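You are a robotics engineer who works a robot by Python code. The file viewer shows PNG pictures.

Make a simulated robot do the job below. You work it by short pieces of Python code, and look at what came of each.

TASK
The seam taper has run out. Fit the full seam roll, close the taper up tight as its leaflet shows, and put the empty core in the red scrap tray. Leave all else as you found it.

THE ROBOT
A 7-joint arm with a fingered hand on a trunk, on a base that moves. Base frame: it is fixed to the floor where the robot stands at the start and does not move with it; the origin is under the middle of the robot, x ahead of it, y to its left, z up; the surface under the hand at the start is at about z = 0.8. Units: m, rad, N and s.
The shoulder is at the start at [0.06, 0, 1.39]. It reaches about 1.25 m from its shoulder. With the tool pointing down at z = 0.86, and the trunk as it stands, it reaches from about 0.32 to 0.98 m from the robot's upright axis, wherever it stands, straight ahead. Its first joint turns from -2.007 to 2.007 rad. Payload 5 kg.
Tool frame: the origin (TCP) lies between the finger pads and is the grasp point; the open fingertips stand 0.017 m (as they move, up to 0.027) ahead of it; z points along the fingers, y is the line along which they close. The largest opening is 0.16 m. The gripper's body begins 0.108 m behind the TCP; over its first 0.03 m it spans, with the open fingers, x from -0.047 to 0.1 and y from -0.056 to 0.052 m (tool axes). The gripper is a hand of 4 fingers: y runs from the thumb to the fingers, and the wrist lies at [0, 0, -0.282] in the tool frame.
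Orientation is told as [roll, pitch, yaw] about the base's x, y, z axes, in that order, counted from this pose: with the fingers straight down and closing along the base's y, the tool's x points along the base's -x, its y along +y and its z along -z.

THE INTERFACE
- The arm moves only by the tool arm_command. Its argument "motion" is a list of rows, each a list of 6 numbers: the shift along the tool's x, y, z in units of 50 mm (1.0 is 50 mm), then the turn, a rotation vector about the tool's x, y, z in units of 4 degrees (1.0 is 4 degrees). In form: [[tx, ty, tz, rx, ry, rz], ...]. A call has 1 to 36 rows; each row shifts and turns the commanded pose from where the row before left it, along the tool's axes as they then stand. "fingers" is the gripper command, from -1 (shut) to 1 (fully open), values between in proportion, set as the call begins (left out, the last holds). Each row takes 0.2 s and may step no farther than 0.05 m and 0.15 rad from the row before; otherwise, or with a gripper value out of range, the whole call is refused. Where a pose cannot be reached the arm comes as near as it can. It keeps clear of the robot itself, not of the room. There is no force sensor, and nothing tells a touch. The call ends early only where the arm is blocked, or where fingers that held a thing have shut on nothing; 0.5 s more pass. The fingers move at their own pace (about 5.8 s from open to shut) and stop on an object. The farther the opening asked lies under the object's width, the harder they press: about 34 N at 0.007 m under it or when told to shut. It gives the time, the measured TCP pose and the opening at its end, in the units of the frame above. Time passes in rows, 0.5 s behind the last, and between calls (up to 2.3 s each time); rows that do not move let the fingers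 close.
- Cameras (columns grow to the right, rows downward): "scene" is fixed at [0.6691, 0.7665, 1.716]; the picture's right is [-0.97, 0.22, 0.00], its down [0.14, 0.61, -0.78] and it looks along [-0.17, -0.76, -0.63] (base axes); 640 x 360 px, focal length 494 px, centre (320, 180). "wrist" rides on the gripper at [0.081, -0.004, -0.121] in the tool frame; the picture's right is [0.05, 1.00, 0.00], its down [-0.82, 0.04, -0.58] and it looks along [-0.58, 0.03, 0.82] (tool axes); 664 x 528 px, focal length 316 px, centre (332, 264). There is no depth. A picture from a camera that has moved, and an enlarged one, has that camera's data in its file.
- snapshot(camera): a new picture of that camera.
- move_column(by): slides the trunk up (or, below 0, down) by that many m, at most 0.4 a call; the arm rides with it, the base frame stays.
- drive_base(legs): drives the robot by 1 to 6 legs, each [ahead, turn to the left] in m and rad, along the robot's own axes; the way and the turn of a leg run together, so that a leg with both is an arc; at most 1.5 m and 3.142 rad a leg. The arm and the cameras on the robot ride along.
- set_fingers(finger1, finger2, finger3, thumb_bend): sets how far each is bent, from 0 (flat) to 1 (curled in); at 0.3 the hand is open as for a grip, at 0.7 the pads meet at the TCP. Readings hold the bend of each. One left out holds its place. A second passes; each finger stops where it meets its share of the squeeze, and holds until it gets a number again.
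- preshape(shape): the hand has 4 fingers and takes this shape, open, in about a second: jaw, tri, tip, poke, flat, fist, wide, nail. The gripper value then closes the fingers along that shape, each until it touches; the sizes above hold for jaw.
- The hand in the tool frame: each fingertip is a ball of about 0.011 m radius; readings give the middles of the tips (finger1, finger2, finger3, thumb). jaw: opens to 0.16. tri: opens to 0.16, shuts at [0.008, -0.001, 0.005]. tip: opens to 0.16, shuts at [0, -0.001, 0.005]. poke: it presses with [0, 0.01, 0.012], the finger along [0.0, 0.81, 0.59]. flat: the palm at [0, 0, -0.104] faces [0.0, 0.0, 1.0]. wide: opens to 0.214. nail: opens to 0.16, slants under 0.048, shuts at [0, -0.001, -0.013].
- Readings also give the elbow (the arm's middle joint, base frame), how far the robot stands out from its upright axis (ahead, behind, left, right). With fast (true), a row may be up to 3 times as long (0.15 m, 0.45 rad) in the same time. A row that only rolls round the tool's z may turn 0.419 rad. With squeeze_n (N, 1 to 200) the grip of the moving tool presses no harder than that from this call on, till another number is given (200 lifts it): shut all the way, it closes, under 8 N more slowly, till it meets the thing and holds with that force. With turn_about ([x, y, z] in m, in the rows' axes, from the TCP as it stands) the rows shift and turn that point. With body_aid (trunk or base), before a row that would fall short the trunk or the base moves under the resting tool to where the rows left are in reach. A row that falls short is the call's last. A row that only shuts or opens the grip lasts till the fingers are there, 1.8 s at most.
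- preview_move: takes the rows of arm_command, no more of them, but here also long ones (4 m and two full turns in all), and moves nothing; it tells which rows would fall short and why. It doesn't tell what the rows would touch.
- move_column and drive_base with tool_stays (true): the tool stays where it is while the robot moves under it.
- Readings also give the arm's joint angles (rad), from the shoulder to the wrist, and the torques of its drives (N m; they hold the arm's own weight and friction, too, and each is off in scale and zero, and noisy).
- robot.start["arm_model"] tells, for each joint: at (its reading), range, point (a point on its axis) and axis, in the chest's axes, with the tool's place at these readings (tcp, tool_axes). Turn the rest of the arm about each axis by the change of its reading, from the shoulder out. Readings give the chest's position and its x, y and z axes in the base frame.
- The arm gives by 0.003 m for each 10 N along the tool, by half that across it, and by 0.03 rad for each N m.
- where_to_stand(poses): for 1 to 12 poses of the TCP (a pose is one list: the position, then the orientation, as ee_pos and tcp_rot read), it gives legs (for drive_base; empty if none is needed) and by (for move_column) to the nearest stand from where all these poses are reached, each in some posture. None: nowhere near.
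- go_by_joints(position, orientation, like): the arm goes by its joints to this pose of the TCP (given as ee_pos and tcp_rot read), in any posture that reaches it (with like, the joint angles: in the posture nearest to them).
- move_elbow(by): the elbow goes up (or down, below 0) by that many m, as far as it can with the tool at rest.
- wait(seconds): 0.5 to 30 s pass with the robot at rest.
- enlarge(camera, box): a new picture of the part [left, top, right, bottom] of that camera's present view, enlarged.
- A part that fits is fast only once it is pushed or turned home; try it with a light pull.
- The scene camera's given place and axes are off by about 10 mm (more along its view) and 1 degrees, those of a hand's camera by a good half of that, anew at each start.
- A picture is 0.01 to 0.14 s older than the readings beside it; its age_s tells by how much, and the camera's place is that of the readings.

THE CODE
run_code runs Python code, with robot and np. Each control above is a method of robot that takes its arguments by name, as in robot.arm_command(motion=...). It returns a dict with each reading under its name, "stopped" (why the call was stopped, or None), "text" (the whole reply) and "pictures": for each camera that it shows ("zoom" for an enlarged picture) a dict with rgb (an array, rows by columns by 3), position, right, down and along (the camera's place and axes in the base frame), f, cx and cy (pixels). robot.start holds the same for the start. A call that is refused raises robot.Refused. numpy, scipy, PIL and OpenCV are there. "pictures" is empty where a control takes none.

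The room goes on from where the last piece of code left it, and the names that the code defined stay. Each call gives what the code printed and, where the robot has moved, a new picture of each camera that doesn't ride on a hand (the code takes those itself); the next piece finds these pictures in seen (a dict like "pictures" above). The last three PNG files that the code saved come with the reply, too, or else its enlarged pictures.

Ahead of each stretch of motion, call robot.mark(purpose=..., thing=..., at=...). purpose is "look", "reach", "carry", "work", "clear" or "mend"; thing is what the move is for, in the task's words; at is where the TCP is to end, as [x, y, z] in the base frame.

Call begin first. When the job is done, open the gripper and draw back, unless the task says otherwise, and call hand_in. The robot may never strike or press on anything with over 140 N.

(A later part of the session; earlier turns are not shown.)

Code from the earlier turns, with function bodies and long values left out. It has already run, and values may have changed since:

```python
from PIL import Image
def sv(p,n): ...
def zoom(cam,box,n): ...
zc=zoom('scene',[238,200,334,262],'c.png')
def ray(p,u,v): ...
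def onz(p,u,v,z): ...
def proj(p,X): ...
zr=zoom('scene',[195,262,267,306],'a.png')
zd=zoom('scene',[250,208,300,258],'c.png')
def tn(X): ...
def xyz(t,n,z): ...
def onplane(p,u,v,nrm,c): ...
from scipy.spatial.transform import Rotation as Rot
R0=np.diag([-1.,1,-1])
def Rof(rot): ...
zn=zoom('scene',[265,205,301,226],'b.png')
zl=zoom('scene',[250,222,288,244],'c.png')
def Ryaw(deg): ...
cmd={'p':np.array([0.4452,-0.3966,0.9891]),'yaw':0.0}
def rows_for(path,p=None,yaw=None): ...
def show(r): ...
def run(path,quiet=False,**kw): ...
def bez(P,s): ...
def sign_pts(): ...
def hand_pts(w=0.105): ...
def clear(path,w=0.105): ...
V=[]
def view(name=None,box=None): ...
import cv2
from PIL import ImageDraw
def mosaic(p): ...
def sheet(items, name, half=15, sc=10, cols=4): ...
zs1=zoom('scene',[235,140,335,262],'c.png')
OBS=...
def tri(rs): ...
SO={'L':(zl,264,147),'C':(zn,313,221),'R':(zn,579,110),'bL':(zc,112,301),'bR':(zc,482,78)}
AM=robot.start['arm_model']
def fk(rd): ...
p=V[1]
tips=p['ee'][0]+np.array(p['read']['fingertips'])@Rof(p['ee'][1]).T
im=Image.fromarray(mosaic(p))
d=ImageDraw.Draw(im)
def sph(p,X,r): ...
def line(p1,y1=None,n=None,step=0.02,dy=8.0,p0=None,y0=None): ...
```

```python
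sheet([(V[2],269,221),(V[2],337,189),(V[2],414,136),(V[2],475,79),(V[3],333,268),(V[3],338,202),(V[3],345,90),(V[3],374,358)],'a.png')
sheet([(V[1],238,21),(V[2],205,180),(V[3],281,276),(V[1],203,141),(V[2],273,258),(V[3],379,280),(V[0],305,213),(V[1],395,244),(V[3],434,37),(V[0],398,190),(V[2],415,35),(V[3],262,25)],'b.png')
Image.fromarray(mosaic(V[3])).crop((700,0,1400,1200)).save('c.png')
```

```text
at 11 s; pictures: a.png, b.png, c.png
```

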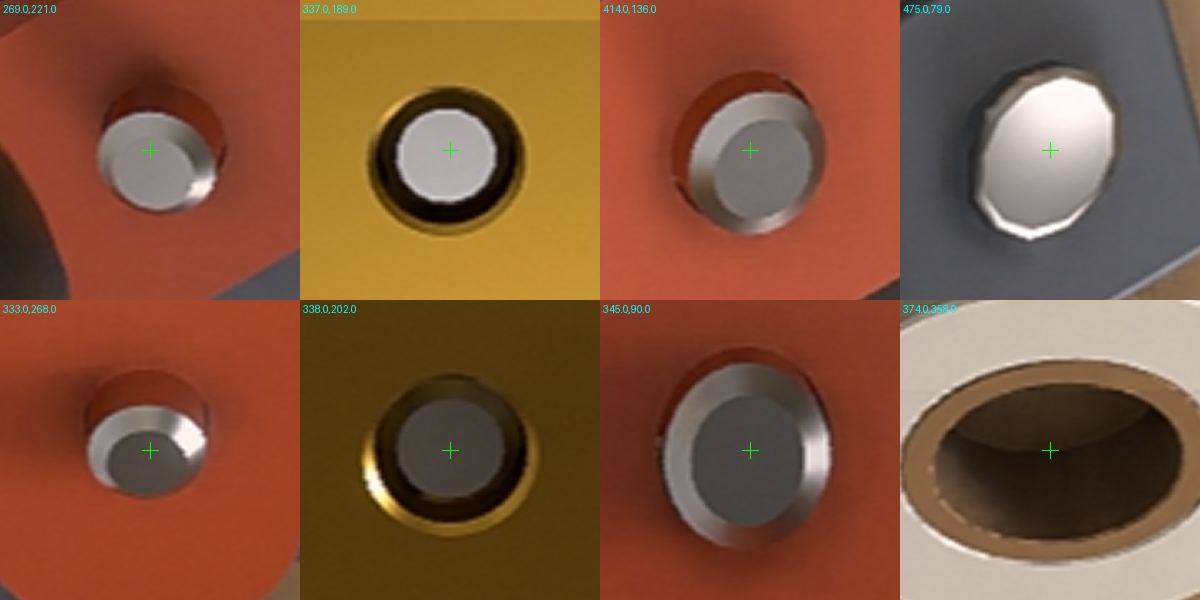

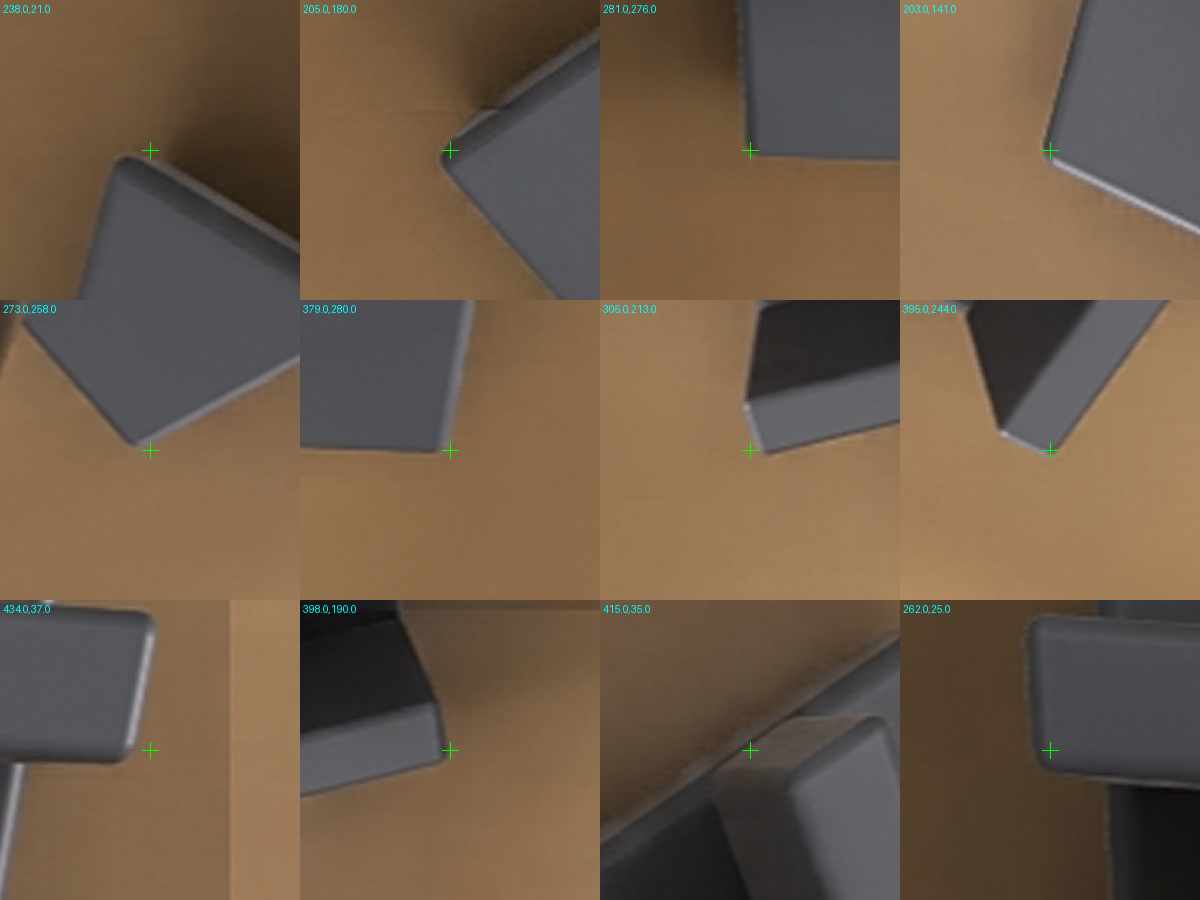

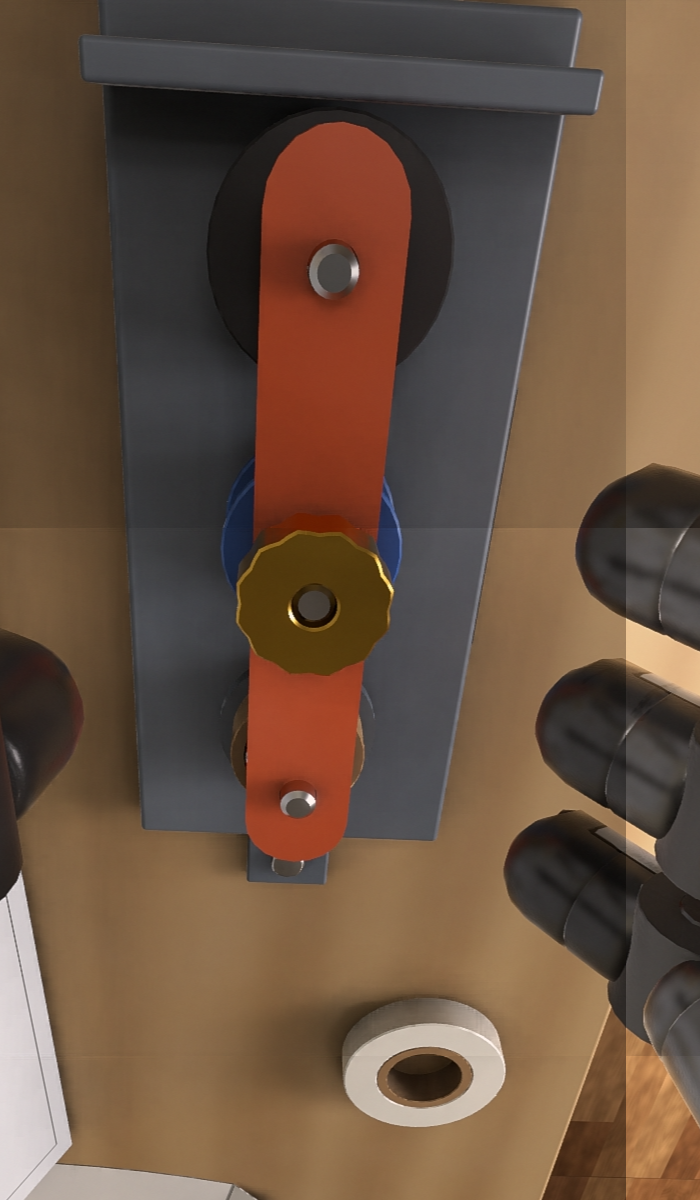

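```python
from scipy.optimize import least_squares
OBS[2]={'L':(269.2,223.4),'C':(336.7,189.6),'R':(415.3,137.9),'bR':(474.6,79.9),'BL':(204.4,181.2),'FL':(271.2,257.6),'wob':(428.0,31.8),'wib':(418.9,38.6)}
OBS[3]={'L':(332.8,269.3),'C':(338.1,201.8),'R':(344.8,91.0),'BL':(280.8,276.5),'FL':(378.6,280.2),'wof':(434.6,23.3),'wif':(432.3,38.4),'wob':(260.0,11.6),'wib':(260.6,27.2)}
OBS[1].update({'BL':(234.6,22.4),'FL':(202.4,142.1),'wof':(395.4,244.8),'wif':(390.0,242.2)})
OBS[0].update({'wof':(306.3,213.4),'wif':(304.4,208.2),'wob':(397.5,190.9),'wib':(396.6,185.0)})
def camR(p): 
    M=np.stack([p['right'],p['down'],p['along']],1); U,_,Vt=np.linalg.svd(M); return U@Vt
for p in V:
    R=Ryaw(p['cmd'][1]); print(R.T@(p['position']-p['cmd'][0]),R.T@(p['position']-p['ee'][0]),R.T@(p['position']-fk(p['read'])[0]),Rot.from_matrix(R.T@camR(p)).as_euler('zyx',degrees=True), fk(p['read']))
def corr(p,x):
    C=camR(p); C2=C@Rot.from_rotvec(x[3:6]).as_matrix()
    q=dict(p); q['position']=p['position']+C@x[:3]; q['right'],q['down'],q['along']=C2.T; return q
def bundle():
    keys=sorted({k for o in OBS.values() for k in o if sum(k in oo for oo in OBS.values())>1})
    X0=np.concatenate([np.zeros(6)]+[tri([ray(V[i],*OBS[i][k]) for i in OBS if k in OBS[i]])[0] for k in keys])
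    def res(x):
        o=[x[:3]/0.004,x[3:6]/0.008]
        for i in OBS:
            q=corr(V[i],x)
            for j,k in enumerate(keys):
                if k in OBS[i]: o.append((proj(q,x[6+3*j:9+3*j])-OBS[i][k])/(0.2 if k in 'LCR' else 0.5))
        return np.concatenate(o)
    s=least_squares(res,X0,x_scale=0.001); cov=np.linalg.inv(s.jac.T@s.jac); sd=np.sqrt(np.diag(cov))
    print('mount',s.x[:6],sd[:6],'rms',np.sqrt(np.mean(s.fun**2)))
    PT={k:s.x[6+3*j:9+3*j] for j,k in enumerate(keys)}
    for j,k in enumerate(keys): print(k,PT[k],tn(PT[k]),sd[6+3*j:9+3*j])
    return s.x[:6],PT,s
MX,PT,s=bundle(); print(s.fun.round(1))
p=corr(V[3],MX); tips=p['cmd'][0]+np.array([[.03,.046,.006],[0,.046,.006],[-.03,.046,.006],[0,-.049,.004]])@Ryaw(p['cmd'][1]).T
im=Image.fromarray(mosaic(p)); d=ImageDraw.Draw(im)
for X in tips: d.line([tuple(x) for x in sph(p,X,.011)*3],fill=(0,255,0))
im.crop((500,400,1600,1050)).save('a.png')
```

```text
[ 0.0787 -0.0045 -0.1218] [ 0.0799 -0.005  -0.1202] [ 0.0787 -0.0045 -0.1203] [ 86.4225 -35.2203  -1.9345] (array([ 0.5202, -0.1555,  0.9685]), array([  -0.0073,    0.0588, -168.3118]))
[ 0.0796 -0.0019 -0.1211] [ 0.0784 -0.0032 -0.1196] [ 0.0796 -0.0034 -0.1195] [ 86.4665 -35.0446  -1.9015] (array([ 0.5474, -0.1365,  0.9405]), array([ -0.0425,   0.1532, 143.9527]))
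[ 0.0825 -0.0032 -0.1192] [ 0.0825 -0.0034 -0.1196] [ 0.083  -0.0017 -0.1186] [ 86.3319 -35.2794  -2.0051] (array([ 0.5571, -0.1368,  0.9186]), array([-0.0964, -0.1362, 85.1076]))
[ 0.0813 -0.0035 -0.1197] [ 0.0827 -0.0034 -0.1202] [ 0.0816 -0.0041 -0.1184] [ 86.3514 -35.3683  -2.1642] (array([ 0.5574, -0.1377,  0.8993]), array([ 0.0688, -0.0726, 29.5665]))
mount [-0.0032 -0.0026  0.0022 -0.0106 -0.0064  0.0273] [0.0006 0.0024 0.0033 0.0028 0.0035 0.0027] rms 2.6439996298282367
BL [ 0.6577 -0.1329  0.7962] [0.507  0.4395 0.7962] [0.0005 0.0005 0.0042]
C [ 0.5549 -0.1389  0.8417] [0.4146 0.3942 0.8417] [0.0001 0.0001 0.0041]
FL [ 0.6179 -0.0574  0.7961] [0.5096 0.3542 0.7961] [0.0006 0.0007 0.0042]
L [ 0.6045 -0.1128  0.8334] [0.4705 0.3958 0.8334] [0.0003 0.0002 0.0041]
R [ 0.505  -0.1654  0.8319] [0.358  0.3927 0.8319] [0.0003 0.0002 0.0042]
bR [ 0.4586 -0.1903  0.7906] [0.3055 0.3915 0.7906] [0.0009 0.0005 0.0046]
wib [ 0.5042 -0.2154  0.8145] [0.3328 0.4358 0.8145] [0.0004 0.0003 0.0043]
wif [ 0.4635 -0.1381  0.8167] [0.3354 0.3484 0.8167] [0.0005 0.0004 0.0043]
wob [ 0.4988 -0.2183  0.8131] [0.3266 0.4356 0.8131] [0.0004 0.0004 0.0043]
wof [ 0.4581 -0.1409  0.8159] [0.3293 0.3482 0.8159] [0.0005 0.0005 0.0043]
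[-0.8 -0.6  0.5 -1.3 -0.8  3.4  0.7  1.3  0.8  0.9 -0.5  1.2  0.1 -0.2
  0.5 -0.1 -1.4  1.3  0.1 -0.7 -1.1  1.6  1.8 -2.4  1.2 -6.3 -0.2 -1.2
  0.1 -5.2  1.8 -6.4 -0.3 -0.4 -0.  -1.1  0.7  4.2  1.1  8.7  1.4  3.7
  2.5  9.   0.7  7.7  0.2  0.1 -1.3  2.  -0.4  1.5  0.  -1.8 -1.3 -3.7
 -2.1 -2.1 -2.2 -4.3 -1.9 -3.  -1.  -1.7 -0.8 -0.  -1.  -1.2 -0.3  0.2]
at 11 s; pictures: a.png
```

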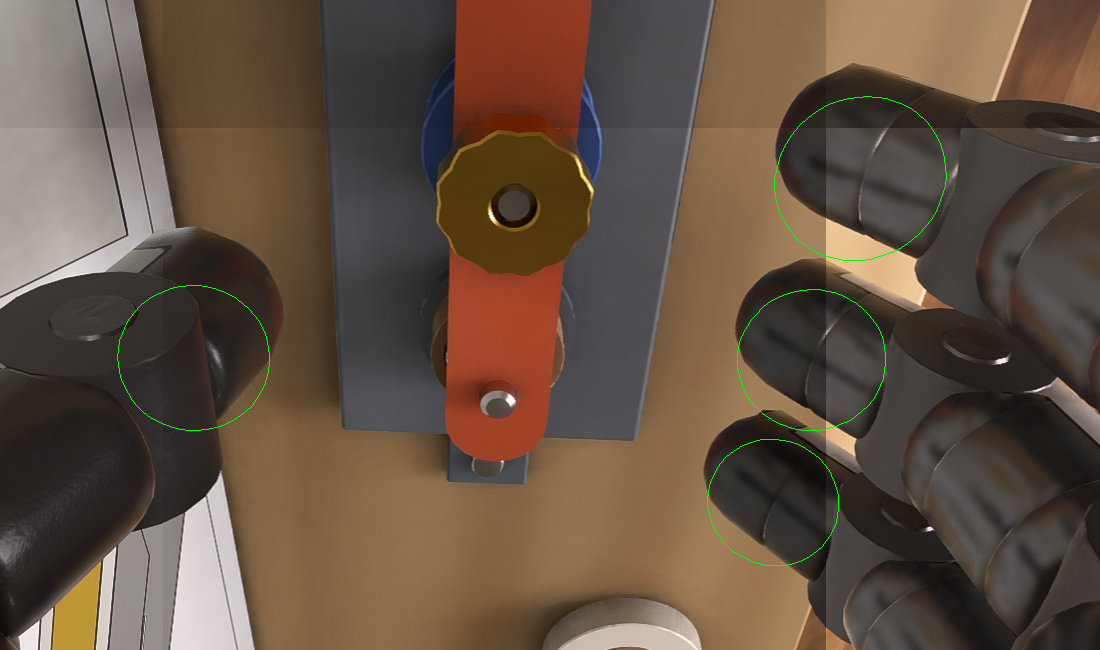

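```python
Cn=Rot.from_matrix([Ryaw(p['cmd'][1]).T@camR(p) for p in V]).mean().as_matrix(); cn=np.array([.081,-.004,-.121])
def pose_avg(p):
    f=fk(p['read']); Rs=[Ryaw(p['cmd'][1]),Rof(p['ee'][1]),Rof(np.radians(f[1])),camR(p)@Cn.T]
    R=Rot.from_matrix(Rs).mean([0.5,1,.7,1]).as_matrix()
    ps=[p['cmd'][0],p['ee'][0],f[0],p['position']-R@np.array([.0808,-.0036,-.1206])]
    return np.average(ps,0,[.5,1,.6,1]),R
def wcam(p,m,e=np.zeros(6)):
    if 'avg' not in p: p['avg']=pose_avg(p)
    t,R=p['avg']; t=t+e[:3]; R=Rot.from_rotvec(e[3:]).as_matrix()@R
    C=R@Cn@Rot.from_rotvec(m[3:6]).as_matrix()
    return dict(position=t+R@(cn+m[:3]),right=C[:,0],down=C[:,1],along=C[:,2],f=316.07,cx=332.,cy=264.,t=t,R=R)
def tcam(m):
    C=Cn@Rot.from_rotvec(m[3:6]).as_matrix()
    return dict(position=cn+m[:3],right=C[:,0],down=C[:,1],along=C[:,2],f=316.07,cx=332.,cy=264.)
Image.fromarray(np.clip(mosaic(V[1])[440:980,1170:1480]*1.6,0,255).astype(np.uint8)).resize((620,1080),Image.BICUBIC).save('a.png')
Image.fromarray(np.clip(mosaic(V[3])[580:880,560:860]*1.6,0,255).astype(np.uint8)).resize((600,600),Image.BICUBIC).save('b.png')
zs2=zoom('scene',[250,190,334,237],'c.png')
```

```text
at 11 s; pictures: a.png, b.png, c.png
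```

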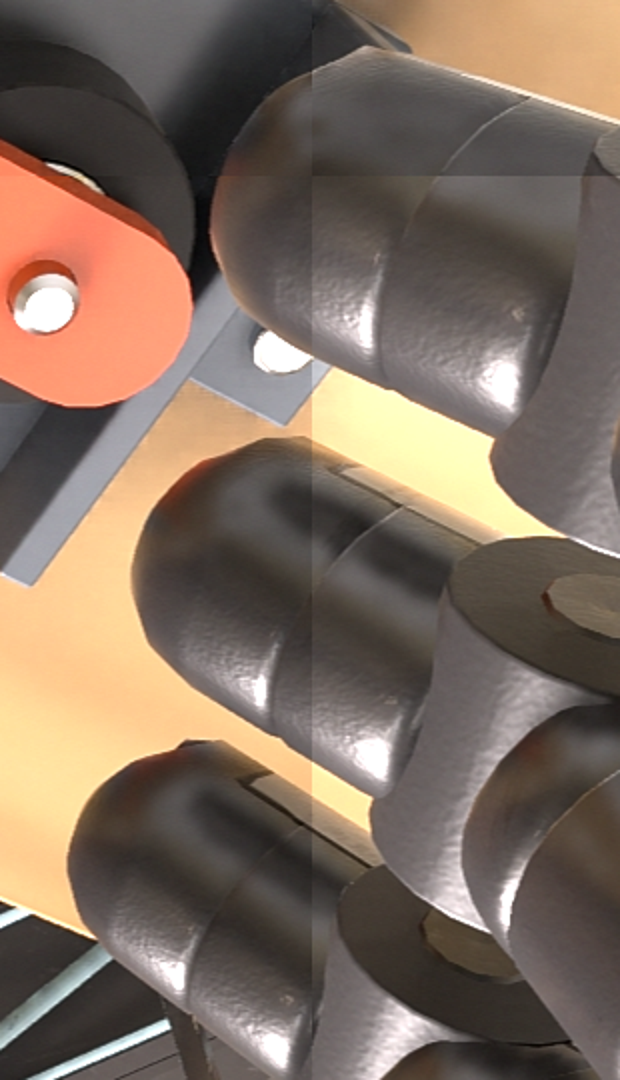

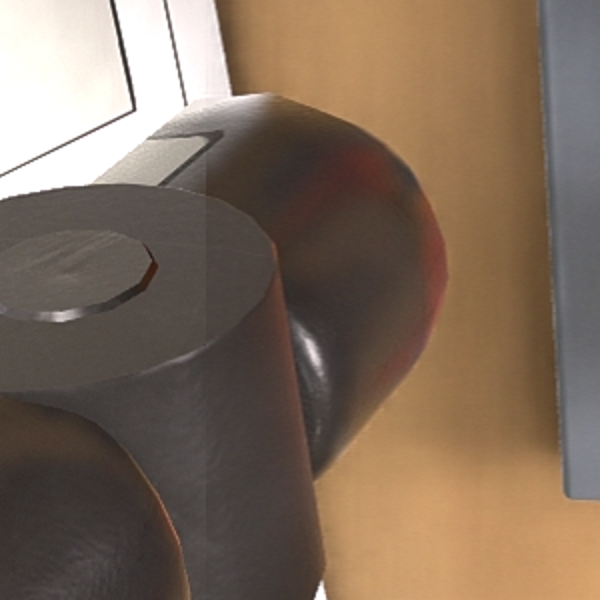

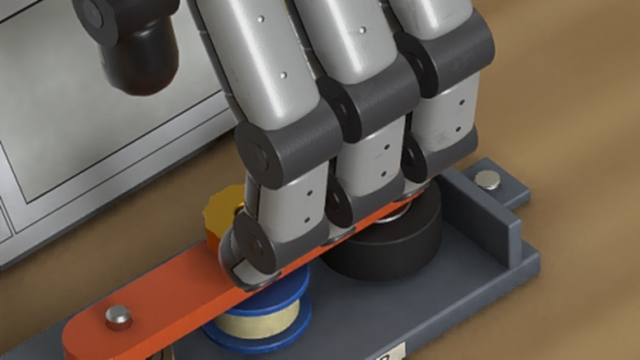

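```python
SIL=[([.03,.046,.006],[(212,230),(225,280),(262,325),(225,160),(265,100)],(1170,440)),([0,.046,.006],[(132,575),(148,640),(190,685),(155,510),(205,460)],(1170,440)),([-.03,.046,.006],[(68,870),(80,925),(115,963),(85,810),(130,765)],(1170,440)),([0,-.049,.004],[(447,275),(425,350),(380,405),(425,195),(370,135)],(560,580))]
SIL=[(np.array(c),(np.array(uv)/2+o)/3) for c,uv,o in SIL]
SO.update({'BL':(zc,81,236),'FL':(zc,196,339),'wof':(zc,509,107),'wif':(zc,499,113),'wob':(zc,388,17),'wib':(zc,378,22)})
SH=[(zs2,3,[0,-.049,.004],(140,58)),(zs2,3,[-.03,.046,.006],(256,255)),(zs1,1,[-.03,.046,.006],(378,135)),(zs1,1,[0,.046,.006],(344,127)),(zs1,1,[.03,.046,.006],(310,118))]
def bundle(use_sil=True,verbose=True):
    keys=sorted({k for o in OBS.values() for k in o if sum(k in oo for oo in OBS.values())+(k in SO)>1})
    ids=sorted(OBS); nv=len(ids)
    X0=np.concatenate([np.zeros(12+6*nv)]+[tri([ray(V[i],*OBS[i][k]) for i in OBS if k in OBS[i]]+([ray(*SO[k])] if k in SO else []))[0] for k in keys]+[[0,0]])
    b=12+6*nv
    def res(x):
        m=x[:6]; sx=x[6:12]; PT={k:x[b+3*j:b+3+3*j] for j,k in enumerate(keys)}
        o=[m[:3]/0.004,m[3:]/0.008,sx[:3]/np.array([.01,.01,.02]),sx[3:]/0.015,x[-2:]/0.001]
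        for a,i in enumerate(ids):
            e=x[12+6*a:18+6*a]; o+= [e[:3]/0.0006,e[3:]/0.0015]
            q=wcam(V[i],m,e)
            for k in OBS[i]:
                if k in PT: o.append((proj(q,PT[k])-OBS[i][k])/(0.15 if k in 'LCR' else 0.5))
        for k,(z,u,v) in SO.items():
            if k in PT: o.append((proj(corr(z,sx),PT[k])-(u,v))/z['f']*1.25/(0.0002 if k in 'LCR' else 0.0006))
        for z,i,c,uv in SH:
            q=wcam(V[i],m,x[12+6*ids.index(i):18+6*ids.index(i)]); o.append((proj(corr(z,sx),q['t']+q['R']@c)-uv)/z['f']*1.25/0.0015)
        if use_sil:
            tc=tcam(m)
            for j,(c,uvs) in enumerate(SIL):
                o.append([(np.linalg.norm(np.cross(c-tc['position'],ray(tc,*uv)[1]))-.011-x[-1 if j==3 else -2])/0.0012 for uv in uvs])
        o.append([(PT['L'][2]-PT['R'][2])/1e-4,(PT['BL'][2]-PT['FL'][2])/3e-4,(PT['wob'][2]-PT['wof'][2])/3e-4,(PT['wib'][2]-PT['wif'][2])/3e-4])
        return np.concatenate(o)
    s=least_squares(res,X0,x_scale=0.001); sd=np.sqrt(np.diag(np.linalg.inv(s.jac.T@s.jac)))
    PT={k:s.x[b+3*j:b+3+3*j] for j,k in enumerate(keys)}
    if verbose:
        print('mount',s.x[:6],sd[:6],'scene',s.x[6:12],'rms',np.sqrt(np.mean(s.fun**2)),s.x[-2:]); print(s.x[12:b].reshape(-1,6))
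        for j,k in enumerate(keys): print(k,PT[k],tn(PT[k]),sd[b+3*j:b+3+3*j])
    return s.x[:6],s.x[6:12],PT,s
bundle(False);
MX,SX,PT,s=bundle(); print(s.fun.round(1))
```

```text
mount [-0.0036 -0.0031 -0.0011 -0.0044  0.0019  0.0065] [0.0008 0.0007 0.0013 0.0023 0.0039 0.0048] scene [ 0.0043  0.0134  0.0151  0.0034 -0.0011  0.0018] rms 0.46094109141231954 [-0.  0.]
[[ 0.0002  0.0001 -0.0002  0.0001 -0.0001 -0.0007]
 [-0.0002 -0.0004 -0.0001 -0.0004 -0.0002 -0.0006]
 [-0.0003  0.0004  0.0003  0.0003  0.0002  0.0009]
 [ 0.0004 -0.0001 -0.      0.0001 -0.0003  0.0003]]
BL [ 0.655  -0.1303  0.8086] [0.5059 0.436  0.8086] [0.001  0.0008 0.0016]
C [ 0.5552 -0.1391  0.8554] [0.4147 0.3944 0.8554] [0.0004 0.0004 0.0012]
FL [ 0.6147 -0.0584  0.8087] [0.5062 0.3535 0.8087] [0.0009 0.0009 0.0015]
L [ 0.6023 -0.1128  0.8464] [0.4687 0.3947 0.8464] [0.0006 0.0006 0.0012]
R [ 0.5082 -0.1654  0.8464] [0.3608 0.3942 0.8464] [0.0005 0.0004 0.0012]
bL [ 0.6458 -0.0888  0.8079] [0.5183 0.3953 0.8079] [0.001  0.0009 0.0017]
bR [ 0.4648 -0.1896  0.8078] [0.3112 0.3939 0.8078] [0.0009 0.0007 0.0017]
wib [ 0.5084 -0.2128  0.8308] [0.3377 0.4355 0.8308] [0.0006 0.0007 0.0014]
wif [ 0.4679 -0.1404  0.8308] [0.3381 0.3526 0.8308] [0.0007 0.0006 0.0014]
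wob [ 0.5034 -0.2156  0.8302] [0.332  0.4355 0.8302] [0.0006 0.0007 0.0014]
wof [ 0.4628 -0.1433  0.8303] [0.3322 0.3526 0.8303] [0.0008 0.0006 0.0014]
mount [-0.0037 -0.0032 -0.0013 -0.0041  0.0011  0.0083] [0.0007 0.0007 0.001  0.0022 0.0036 0.0041] scene [ 0.0031  0.0134  0.0143  0.0034 -0.0001  0.003 ] rms 0.45488738589827776 [-0.0004  0.0013]
[[ 0.0003  0.     -0.0002  0.0001 -0.0001 -0.0008]
 [-0.0002 -0.0005 -0.0001 -0.0004 -0.0002 -0.0006]
 [-0.0004  0.0004  0.0003  0.0004  0.0002  0.001 ]
 [ 0.0003  0.0001  0.      0.0001 -0.0003  0.0002]]
BL [ 0.6551 -0.1305  0.8087] [0.5059 0.4362 0.8087] [0.0009 0.0007 0.0014]
C [ 0.5553 -0.1391  0.8556] [0.4148 0.3945 0.8556] [0.0004 0.0004 0.001 ]
FL [ 0.6149 -0.0585  0.8088] [0.5064 0.3537 0.8088] [0.0008 0.0009 0.0014]
L [ 0.6024 -0.1128  0.8465] [0.4688 0.3948 0.8465] [0.0006 0.0005 0.0011]
R [ 0.5082 -0.1653  0.8465] [0.3609 0.3941 0.8465] [0.0005 0.0004 0.0011]
bL [ 0.646  -0.0889  0.808 ] [0.5185 0.3955 0.808 ] [0.0009 0.0008 0.0015]
bR [ 0.4648 -0.1894  0.808 ] [0.3113 0.3938 0.808 ] [0.0008 0.0007 0.0016]
wib [ 0.5083 -0.2127  0.831 ] [0.3377 0.4354 0.831 ] [0.0006 0.0007 0.0013]
wif [ 0.4679 -0.1402  0.831 ] [0.3382 0.3525 0.831 ] [0.0007 0.0006 0.0013]
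wob [ 0.5033 -0.2155  0.8303] [0.3319 0.4354 0.8303] [0.0006 0.0007 0.0013]
wof [ 0.4628 -0.1431  0.8304] [0.3323 0.3525 0.8304] [0.0007 0.0006 0.0013]
[-0.9 -0.8 -0.3 -0.5  0.1  1.   0.3  1.3  0.7  0.2 -0.   0.2 -0.4  1.3
  0.4  0.  -0.3  0.  -0.1 -0.5  0.1 -0.   0.5  0.2 -0.6 -0.7 -0.1 -0.2
  0.1  0.7 -0.2  0.2  0.   0.4  0.1  0.5 -0.3 -0.9 -0.1 -0.3 -0.2 -0.4
 -0.1  0.2  0.2  0.1 -0.3 -0.3 -0.1 -0.2  0.4 -0.3  0.2 -0.5  0.2 -0.
 -0.2  0.7 -0.7  0.7  0.5  0.2  0.1  0.7  0.4 -0.1 -0.3  0.2 -0.1 -0.2
  0.1 -0.  -0.3  0.4  0.5  0.7  0.8 -0.2 -0.5  0.   0.5  0.1  0.   0.1
 -0.2  0.2 -0.4  0.5  0.1  0.2  0.1 -0.4  1.2 -0.4 -0.4 -0.4 -0.1  0.
 -0.5 -0.1 -0.   0.6  0.3 -0.2  0.2  0.2  0.3  0.6  0.5 -1.1  0.4 -0.
  0.  -0.1 -0.7 -1.3 -0.1  0.6 -0.4  1.2 -0.3  0.5 -0.6  0.1 -0.3 -0.2
  0.1  0.  -0.7 -0.7 -1.5  0.7 -0.8  0.2  0.2  0.3 -0.  -0.2 -0.5  0.1
  0.4 -0.  -0.1 -0.3 -0.1  0.2 -0.   0.2  0.1 -0.2 -0.1  0.3  0.3  0.5
  0.2  0.2 -0.1 -0.4 -0.2 -0.1]
at 11 s; pictures: none, as the robot has not moved
```

```python
def WV(i):
    ids=sorted(OBS); i=i%len(V)
    return wcam(V[i],MX,s.x[12+6*ids.index(i):18+6*ids.index(i)] if i in OBS else np.zeros(6))
def zaxis(cam,u,v,X):
    o,d=ray(cam,u,v); k=((X[:2]-o[:2])@d[:2])/(d[:2]@d[:2]); P=o+k*d; return round(P[2],4), round(float(np.linalg.norm(P[:2]-X[:2])),4)
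SC=lambda z: corr(z,SX)
print('nut top',zaxis(SC(zn),314,217,PT['C']),zaxis(WV(3),338.1,202.5,PT['C']))
print('bar top',zaxis(SC(zl),266,168,PT['L']),zaxis(SC(zn),580,131,PT['R']))
print('roll',tri([ray(SC(zr),321.5,168.7),ray(WV(3),374.9,359.1),ray(WV(1),48.5,85)]))
def circ(cam,c,z,r):
    th=np.linspace(0,2*np.pi,80); return proj(cam,np.stack([c[0]+r*np.cos(th),c[1]+r*np.sin(th),z+0*th],1))
def overlay(img,cam,items,sc=1,up=1):
    im=Image.fromarray(img); im=im.resize((im.width*up,im.height*up),Image.BICUBIC); d=ImageDraw.Draw(im)
    for c,z,r in items: d.line([tuple(x) for x in circ(cam,c,z,r)*sc*up],fill=(0,255,0))
    return im
its=[(PT['C'],.8564,.015),(PT['C'],.8464,.015),(PT['L'],.842,.0045),(PT['L'],.826,.0165),(PT['L'],.812,.0165),(PT['L'],.812,.020),(PT['L'],.809,.020)]
overlay(zd['rgb'],SC(zd),its,up=2).save('a.png')
overlay(mosaic(V[3]),WV(3),its,sc=3,up=3).crop((2600,1300,3500,2700)).save('b.png')
print('table',zaxis(SC(zc),198,351,PT['FL']))
```

```text
nut top (np.float64(0.8566), 0.0001) (np.float64(0.8565), 0.0)
bar top (np.float64(0.8421), 0.0001) (np.float64(0.8417), 0.0001)
roll (array([0.6997, 0.0003, 0.8116]), [0.0002, 0.0005, 0.0005])
table (np.float64(0.8019), 0.0004)
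at 11 s; pictures: a.png, b.png
```

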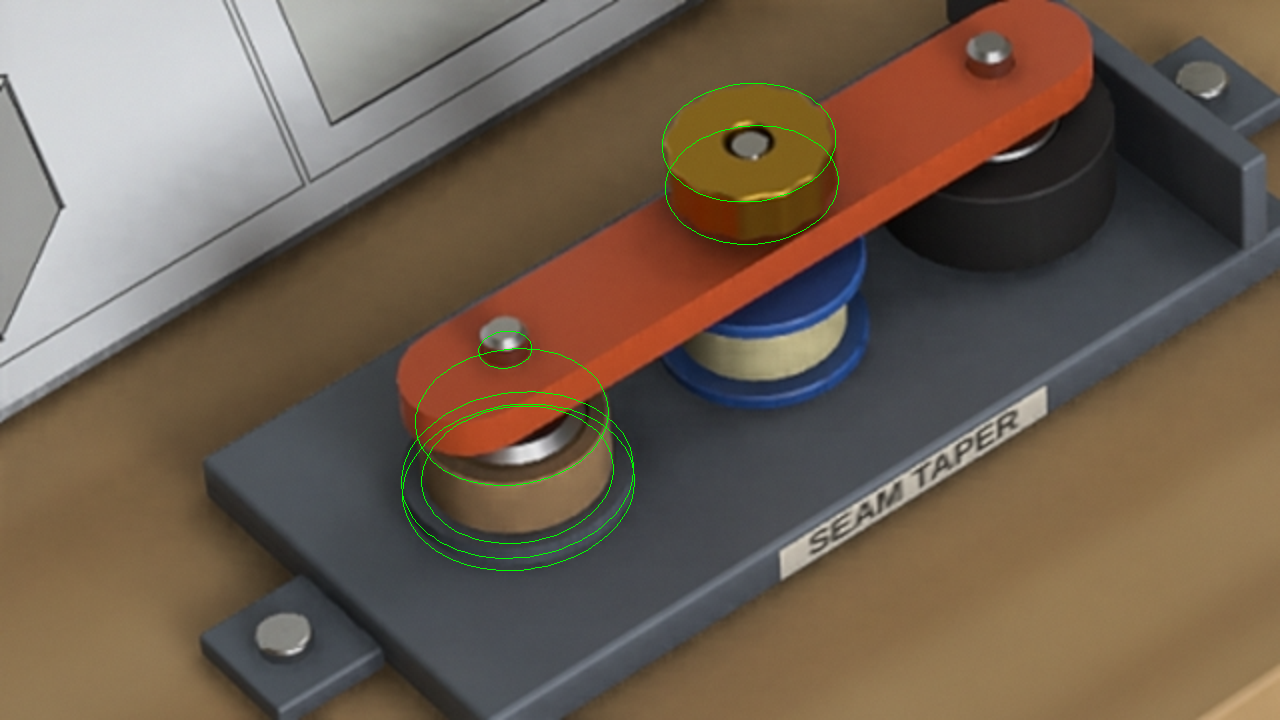

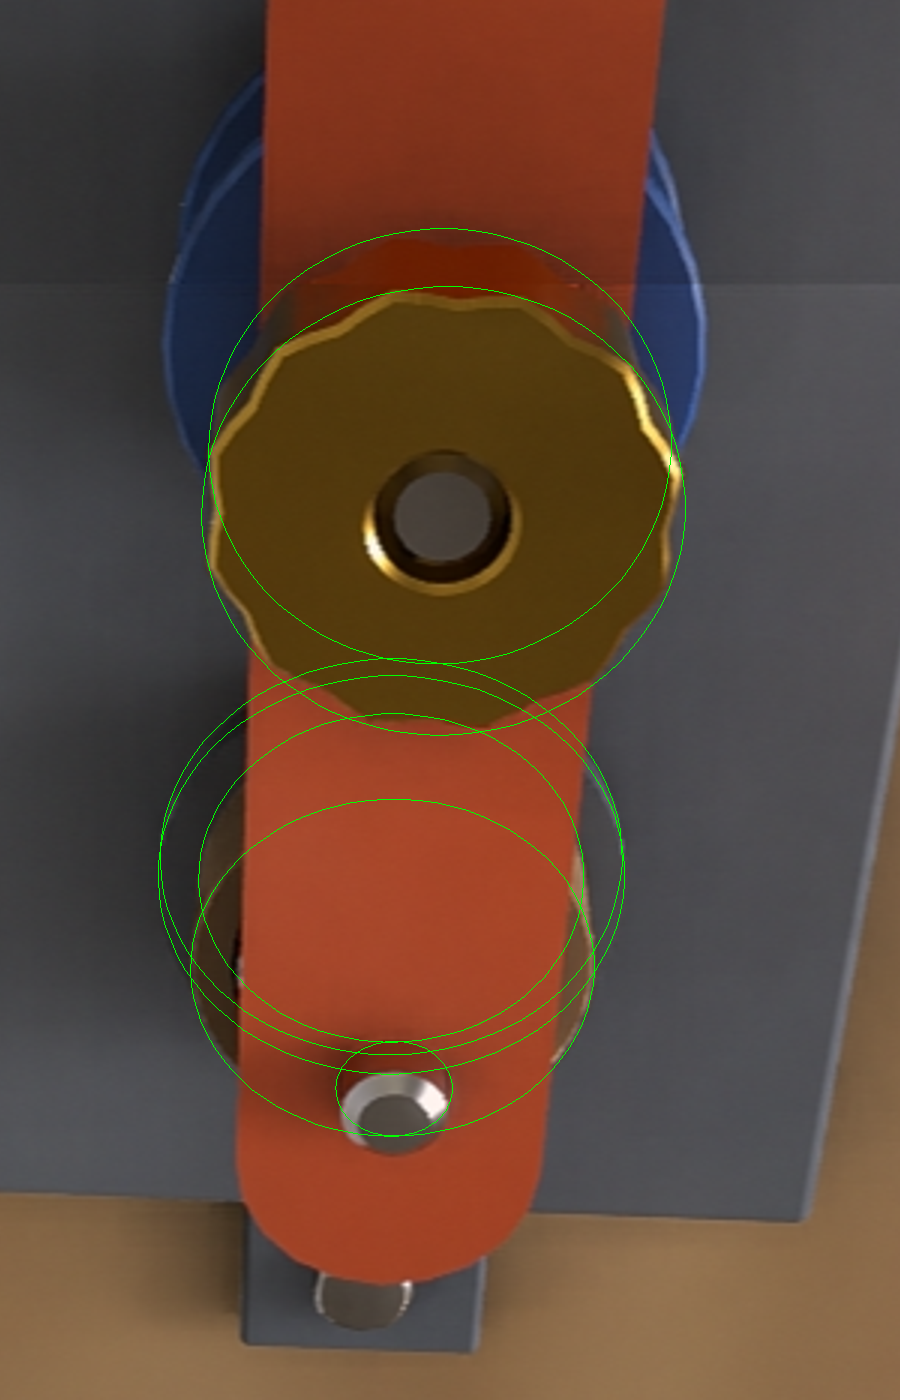

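```python
tc=tcam(MX)
for uv,x in [((521,175.5),.042),((489,247),.012),((198,240),.0135)]: print(onplane(tc,*uv,np.array([1.,0,0]),x))
def fo(w): return float(w/0.08-1)
C=PT['C'].copy(); L=PT['L'].copy()
OFF=np.array([0,-.0003,0])
def at(c,z,yaw,off=OFF): return np.array([c[0],c[1],z])-Ryaw(yaw)@off
def mk(pu,th,p): robot.mark(purpose=pu,thing=th,at=[float(x) for x in p])
g=at(C,.8603,-345)
mk('reach','nut of the seam taper',g)
run(line(g,-345,n=7),fingers=fo(.042)); p=view()
def crop(p,name,box=(230,150,450,330),its=None,cam=None,up=2):
    im=overlay(mosaic(p),cam or wcam(p,MX),its or [],sc=3,up=up); im.crop([int(b*3*up) for b in box]).save(name)
crop(p,'a.png',its=its[:3])
zoom('scene',[250,195,334,242],'b.png');
```

```text
[ 0.042   0.0598 -0.0166]
[ 0.012   0.0594 -0.0152]
[ 0.0135 -0.0542 -0.0202]
t 13.1 stop None pos [0.5549, -0.1393, 0.8574] rot [ 0.06  0.23 14.78] cmd [ 0.5552 -0.1388  0.8603] -345.0 open 0.0411
  q [-0.187, 1.161, -0.506, 2.053, 1.606, 0.461, 2.812] tau [-1.61, -36.35, -8.98, 0.09, -0.33, -0.07, -0.29] bend [0.6, 0.6, 0.6, 0.6]
  tips [[0.0297, 0.031, 0.0062], [-0.0002, 0.0313, 0.0064], [-0.0304, 0.0309, 0.0055], [-0.0003, -0.0338, 0.0034]]
at 13 s; pictures: scene, a.png, b.png
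```

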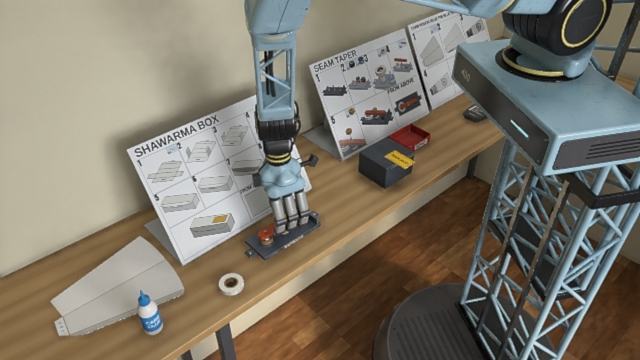

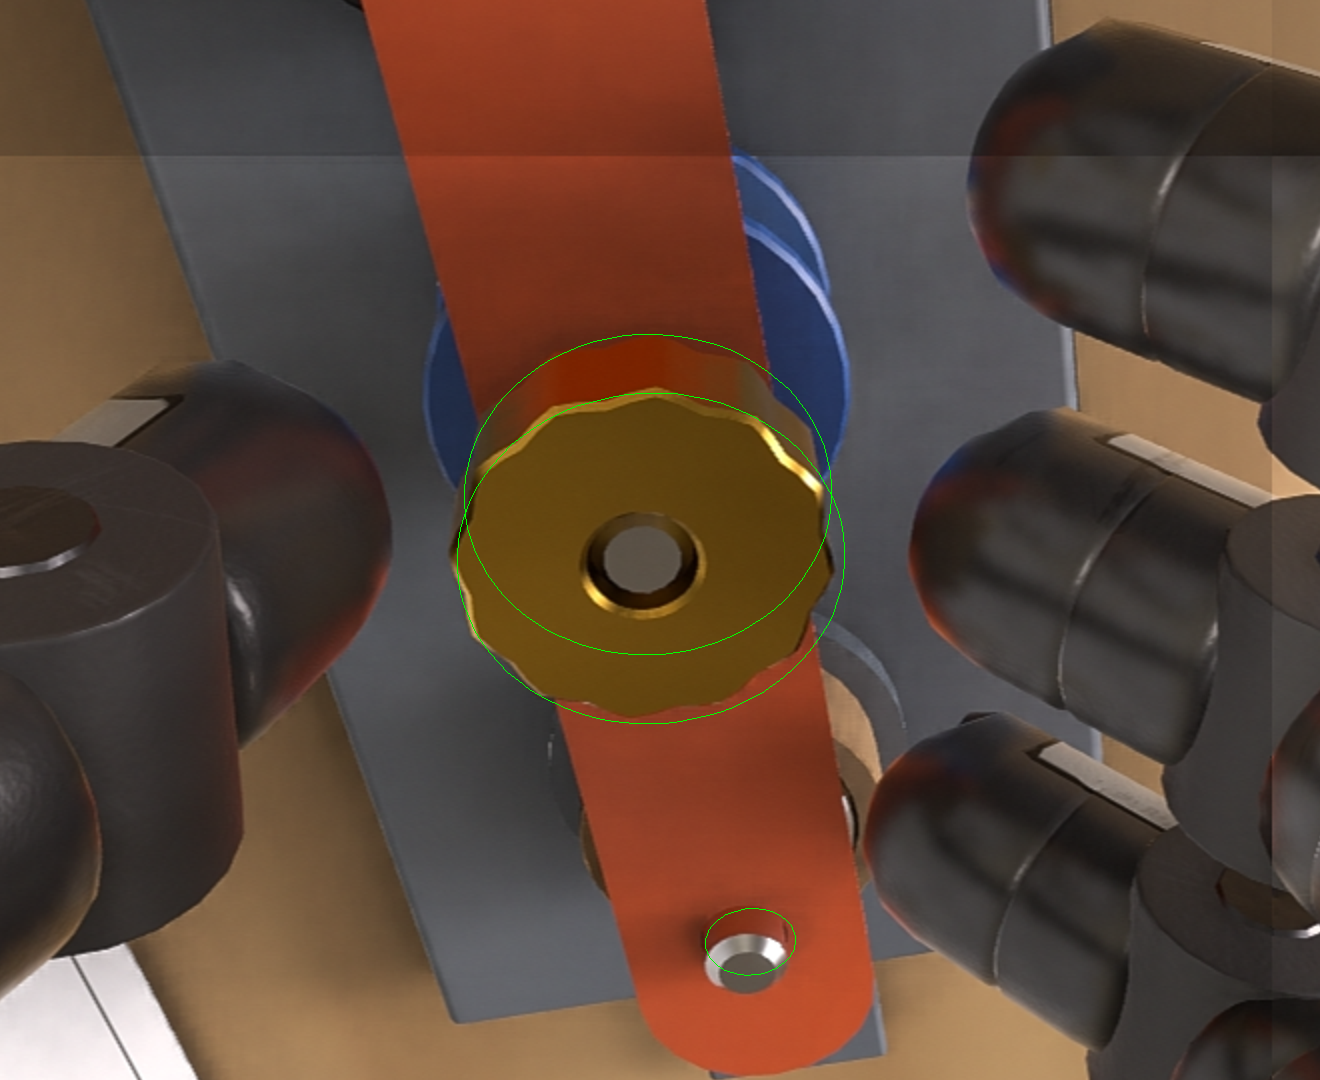

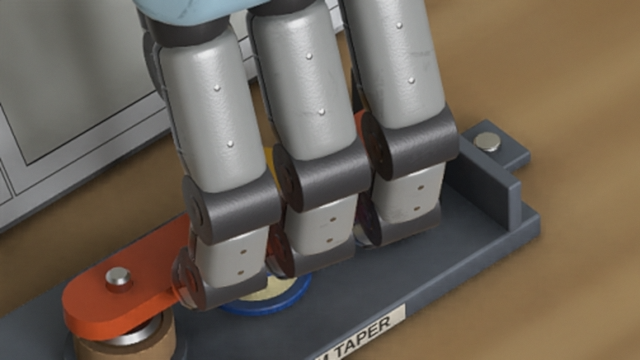

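```python
p=V[-1]; print(p['avg'][0],fk(p['read']),p['position']-p['avg'][1]@np.array([.0808,-.0036,-.1206]),p['read']['chest position'],p['read']['robot x, y, heading'])
def feats(p,name,keys=('L','C','R','wif','wib','FL','BL','bL'),cam=None):
    q=cam or wcam(p,MX); it=[(p,*np.round(proj(q,PT[k]))) for k in keys]; print([(k,float(a[1]),float(a[2])) for k,a in zip(keys,it)]); sheet(it,name); p['fk']={k:np.array(a[1:]) for k,a in zip(keys,it)}
feats(p,'a.png')
```

```text
[ 0.5548 -0.1391  0.8589] (array([ 0.5552, -0.1377,  0.8597]), array([ 0.0472,  0.1955, 14.803 ])) [ 0.5542 -0.1398  0.8591] [0.0005, 0.0008, 1.3907] [0.0022, 0.0013, -0.005]
[('L', 356.0, 312.0), ('C', 338.0, 244.0), ('R', 312.0, 117.0), ('wif', 406.0, 20.0), ('wib', 201.0, 72.0), ('FL', 416.0, 304.0), ('BL', 307.0, 321.0), ('bL', 362.0, 323.0)]
at 13 s; pictures: a.png
```

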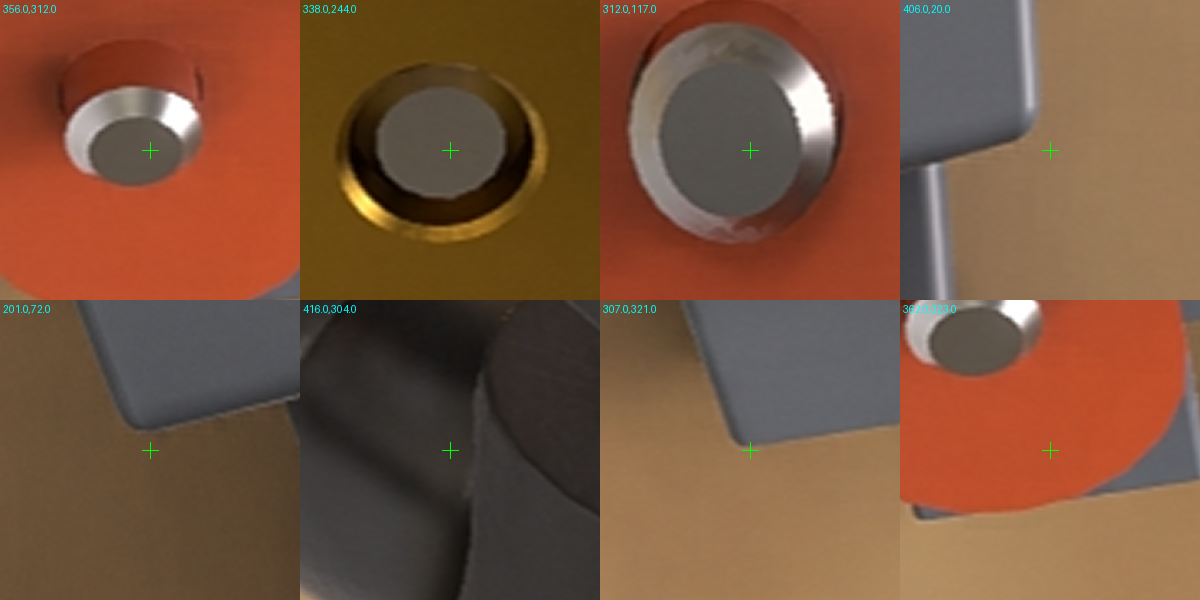

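```python
OBS[4]={'L':(354.5,312.1),'C':(337.1,243.2),'R':(310.0,116.0),'wif':(405.0,18.4),'wib':(198.6,70.5),'BL':(305.6,320.8)}
MX,SX,PT,s=bundle(); q=WV(4); print(q['t'],q['R'].T@(PT['C']-q['t']))
```

```text
mount [-0.0039 -0.0031 -0.001  -0.0041  0.0017  0.008 ] [0.0006 0.0006 0.0009 0.002  0.0034 0.0041] scene [ 0.003   0.0142  0.0177  0.0041 -0.0001  0.0033] rms 0.4525229686552223 [-0.0005  0.0014]
[[ 0.0002  0.     -0.0002  0.0001  0.     -0.0008]
 [-0.0002 -0.0006 -0.0001 -0.0004 -0.0003 -0.0007]
 [-0.0004  0.0003  0.0004  0.0002  0.0001  0.0009]
 [ 0.0002 -0.0002  0.0001 -0.0001 -0.0003  0.0001]
 [ 0.0002  0.0005 -0.0002  0.0003  0.      0.0004]]
BL [ 0.6547 -0.1307  0.8093] [0.5054 0.4362 0.8093] [0.0008 0.0007 0.0012]
C [ 0.5551 -0.1392  0.8558] [0.4146 0.3945 0.8558] [0.0003 0.0003 0.0008]
FL [ 0.6146 -0.0589  0.8093] [0.5059 0.3539 0.8093] [0.0007 0.0007 0.0012]
L [ 0.6021 -0.113   0.8468] [0.4684 0.3949 0.8468] [0.0005 0.0005 0.0009]
R [ 0.5081 -0.1654  0.8468] [0.3608 0.3942 0.8468] [0.0004 0.0004 0.0009]
bL [ 0.6456 -0.0892  0.8084] [0.518  0.3956 0.8084] [0.0008 0.0008 0.0013]
bR [ 0.4649 -0.1895  0.8083] [0.3113 0.3939 0.8083] [0.0007 0.0006 0.0014]
wib [ 0.5083 -0.2128  0.8313] [0.3376 0.4355 0.8313] [0.0005 0.0006 0.0011]
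wif [ 0.4679 -0.1404  0.8313] [0.3381 0.3526 0.8313] [0.0006 0.0005 0.0011]
wob [ 0.5033 -0.2155  0.8306] [0.3319 0.4354 0.8306] [0.0005 0.0006 0.0011]
wof [ 0.4629 -0.1433  0.8307] [0.3323 0.3527 0.8307] [0.0006 0.0005 0.0011]
[ 0.555  -0.1386  0.8587] [ 0.     -0.0007  0.0029]
at 13 s; pictures: none, as the robot has not moved
```

```python
C=PT['C'].copy(); L=PT['L'].copy()
g=cmd['p']+[0,0,.0012]
mk('reach','nut of the seam taper',g)
run([(g,cmd['yaw'])]*6,fingers=-1,squeeze_n=30); p=view(); crop(p,'a.png'); print(pose_avg(p)[0])
mk('work','unscrew the nut',g)
run(line(g+[0,0,.0003],cmd['yaw']+48,n=6)); p=view(); crop(p,'b.png'); print(pose_avg(p)[0])
```

```text
t 14.7 stop None pos [0.555, -0.1379, 0.8593] rot [ 0.06  0.23 14.9 ] cmd [ 0.5552 -0.1388  0.8615] -345.0 open 0.0247
  q [-0.195, 1.164, -0.515, 2.054, 1.609, 0.471, 2.813] tau [-1.51, -34.26, -11.18, -1.59, -0.25, -0.15, -0.09] bend [0.68, 0.64, 0.68, 0.62]
  tips [[0.0296, 0.0155, 0.0058], [-0.0001, 0.0231, 0.0059], [-0.0306, 0.0158, 0.0068], [0.0002, -0.0287, 0.0041]]
[ 0.5549 -0.1378  0.8606]
t 17.1 stop None pos [0.5575, -0.139, 0.8617] rot [-0.06  0.06 63.03] cmd [ 0.5552 -0.1388  0.8618] -297.0 open 0.0118
  q [-0.216, 1.175, -0.541, 2.054, 1.628, 0.496, 1.967] tau [-1.23, -34.28, -6.75, 4.13, -1.12, 0.93, -0.3] bend [0.76, 0.63, 0.76, 0.65]
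  tips [[0.03, -0.0061, 0.0006], [0.0001, 0.0243, 0.007], [-0.0293, -0.0058, 0.0], [0.0001, -0.0217, 0.0027]]
[ 0.5566 -0.1393  0.8615]
at 17 s; pictures: scene, a.png, b.png
```

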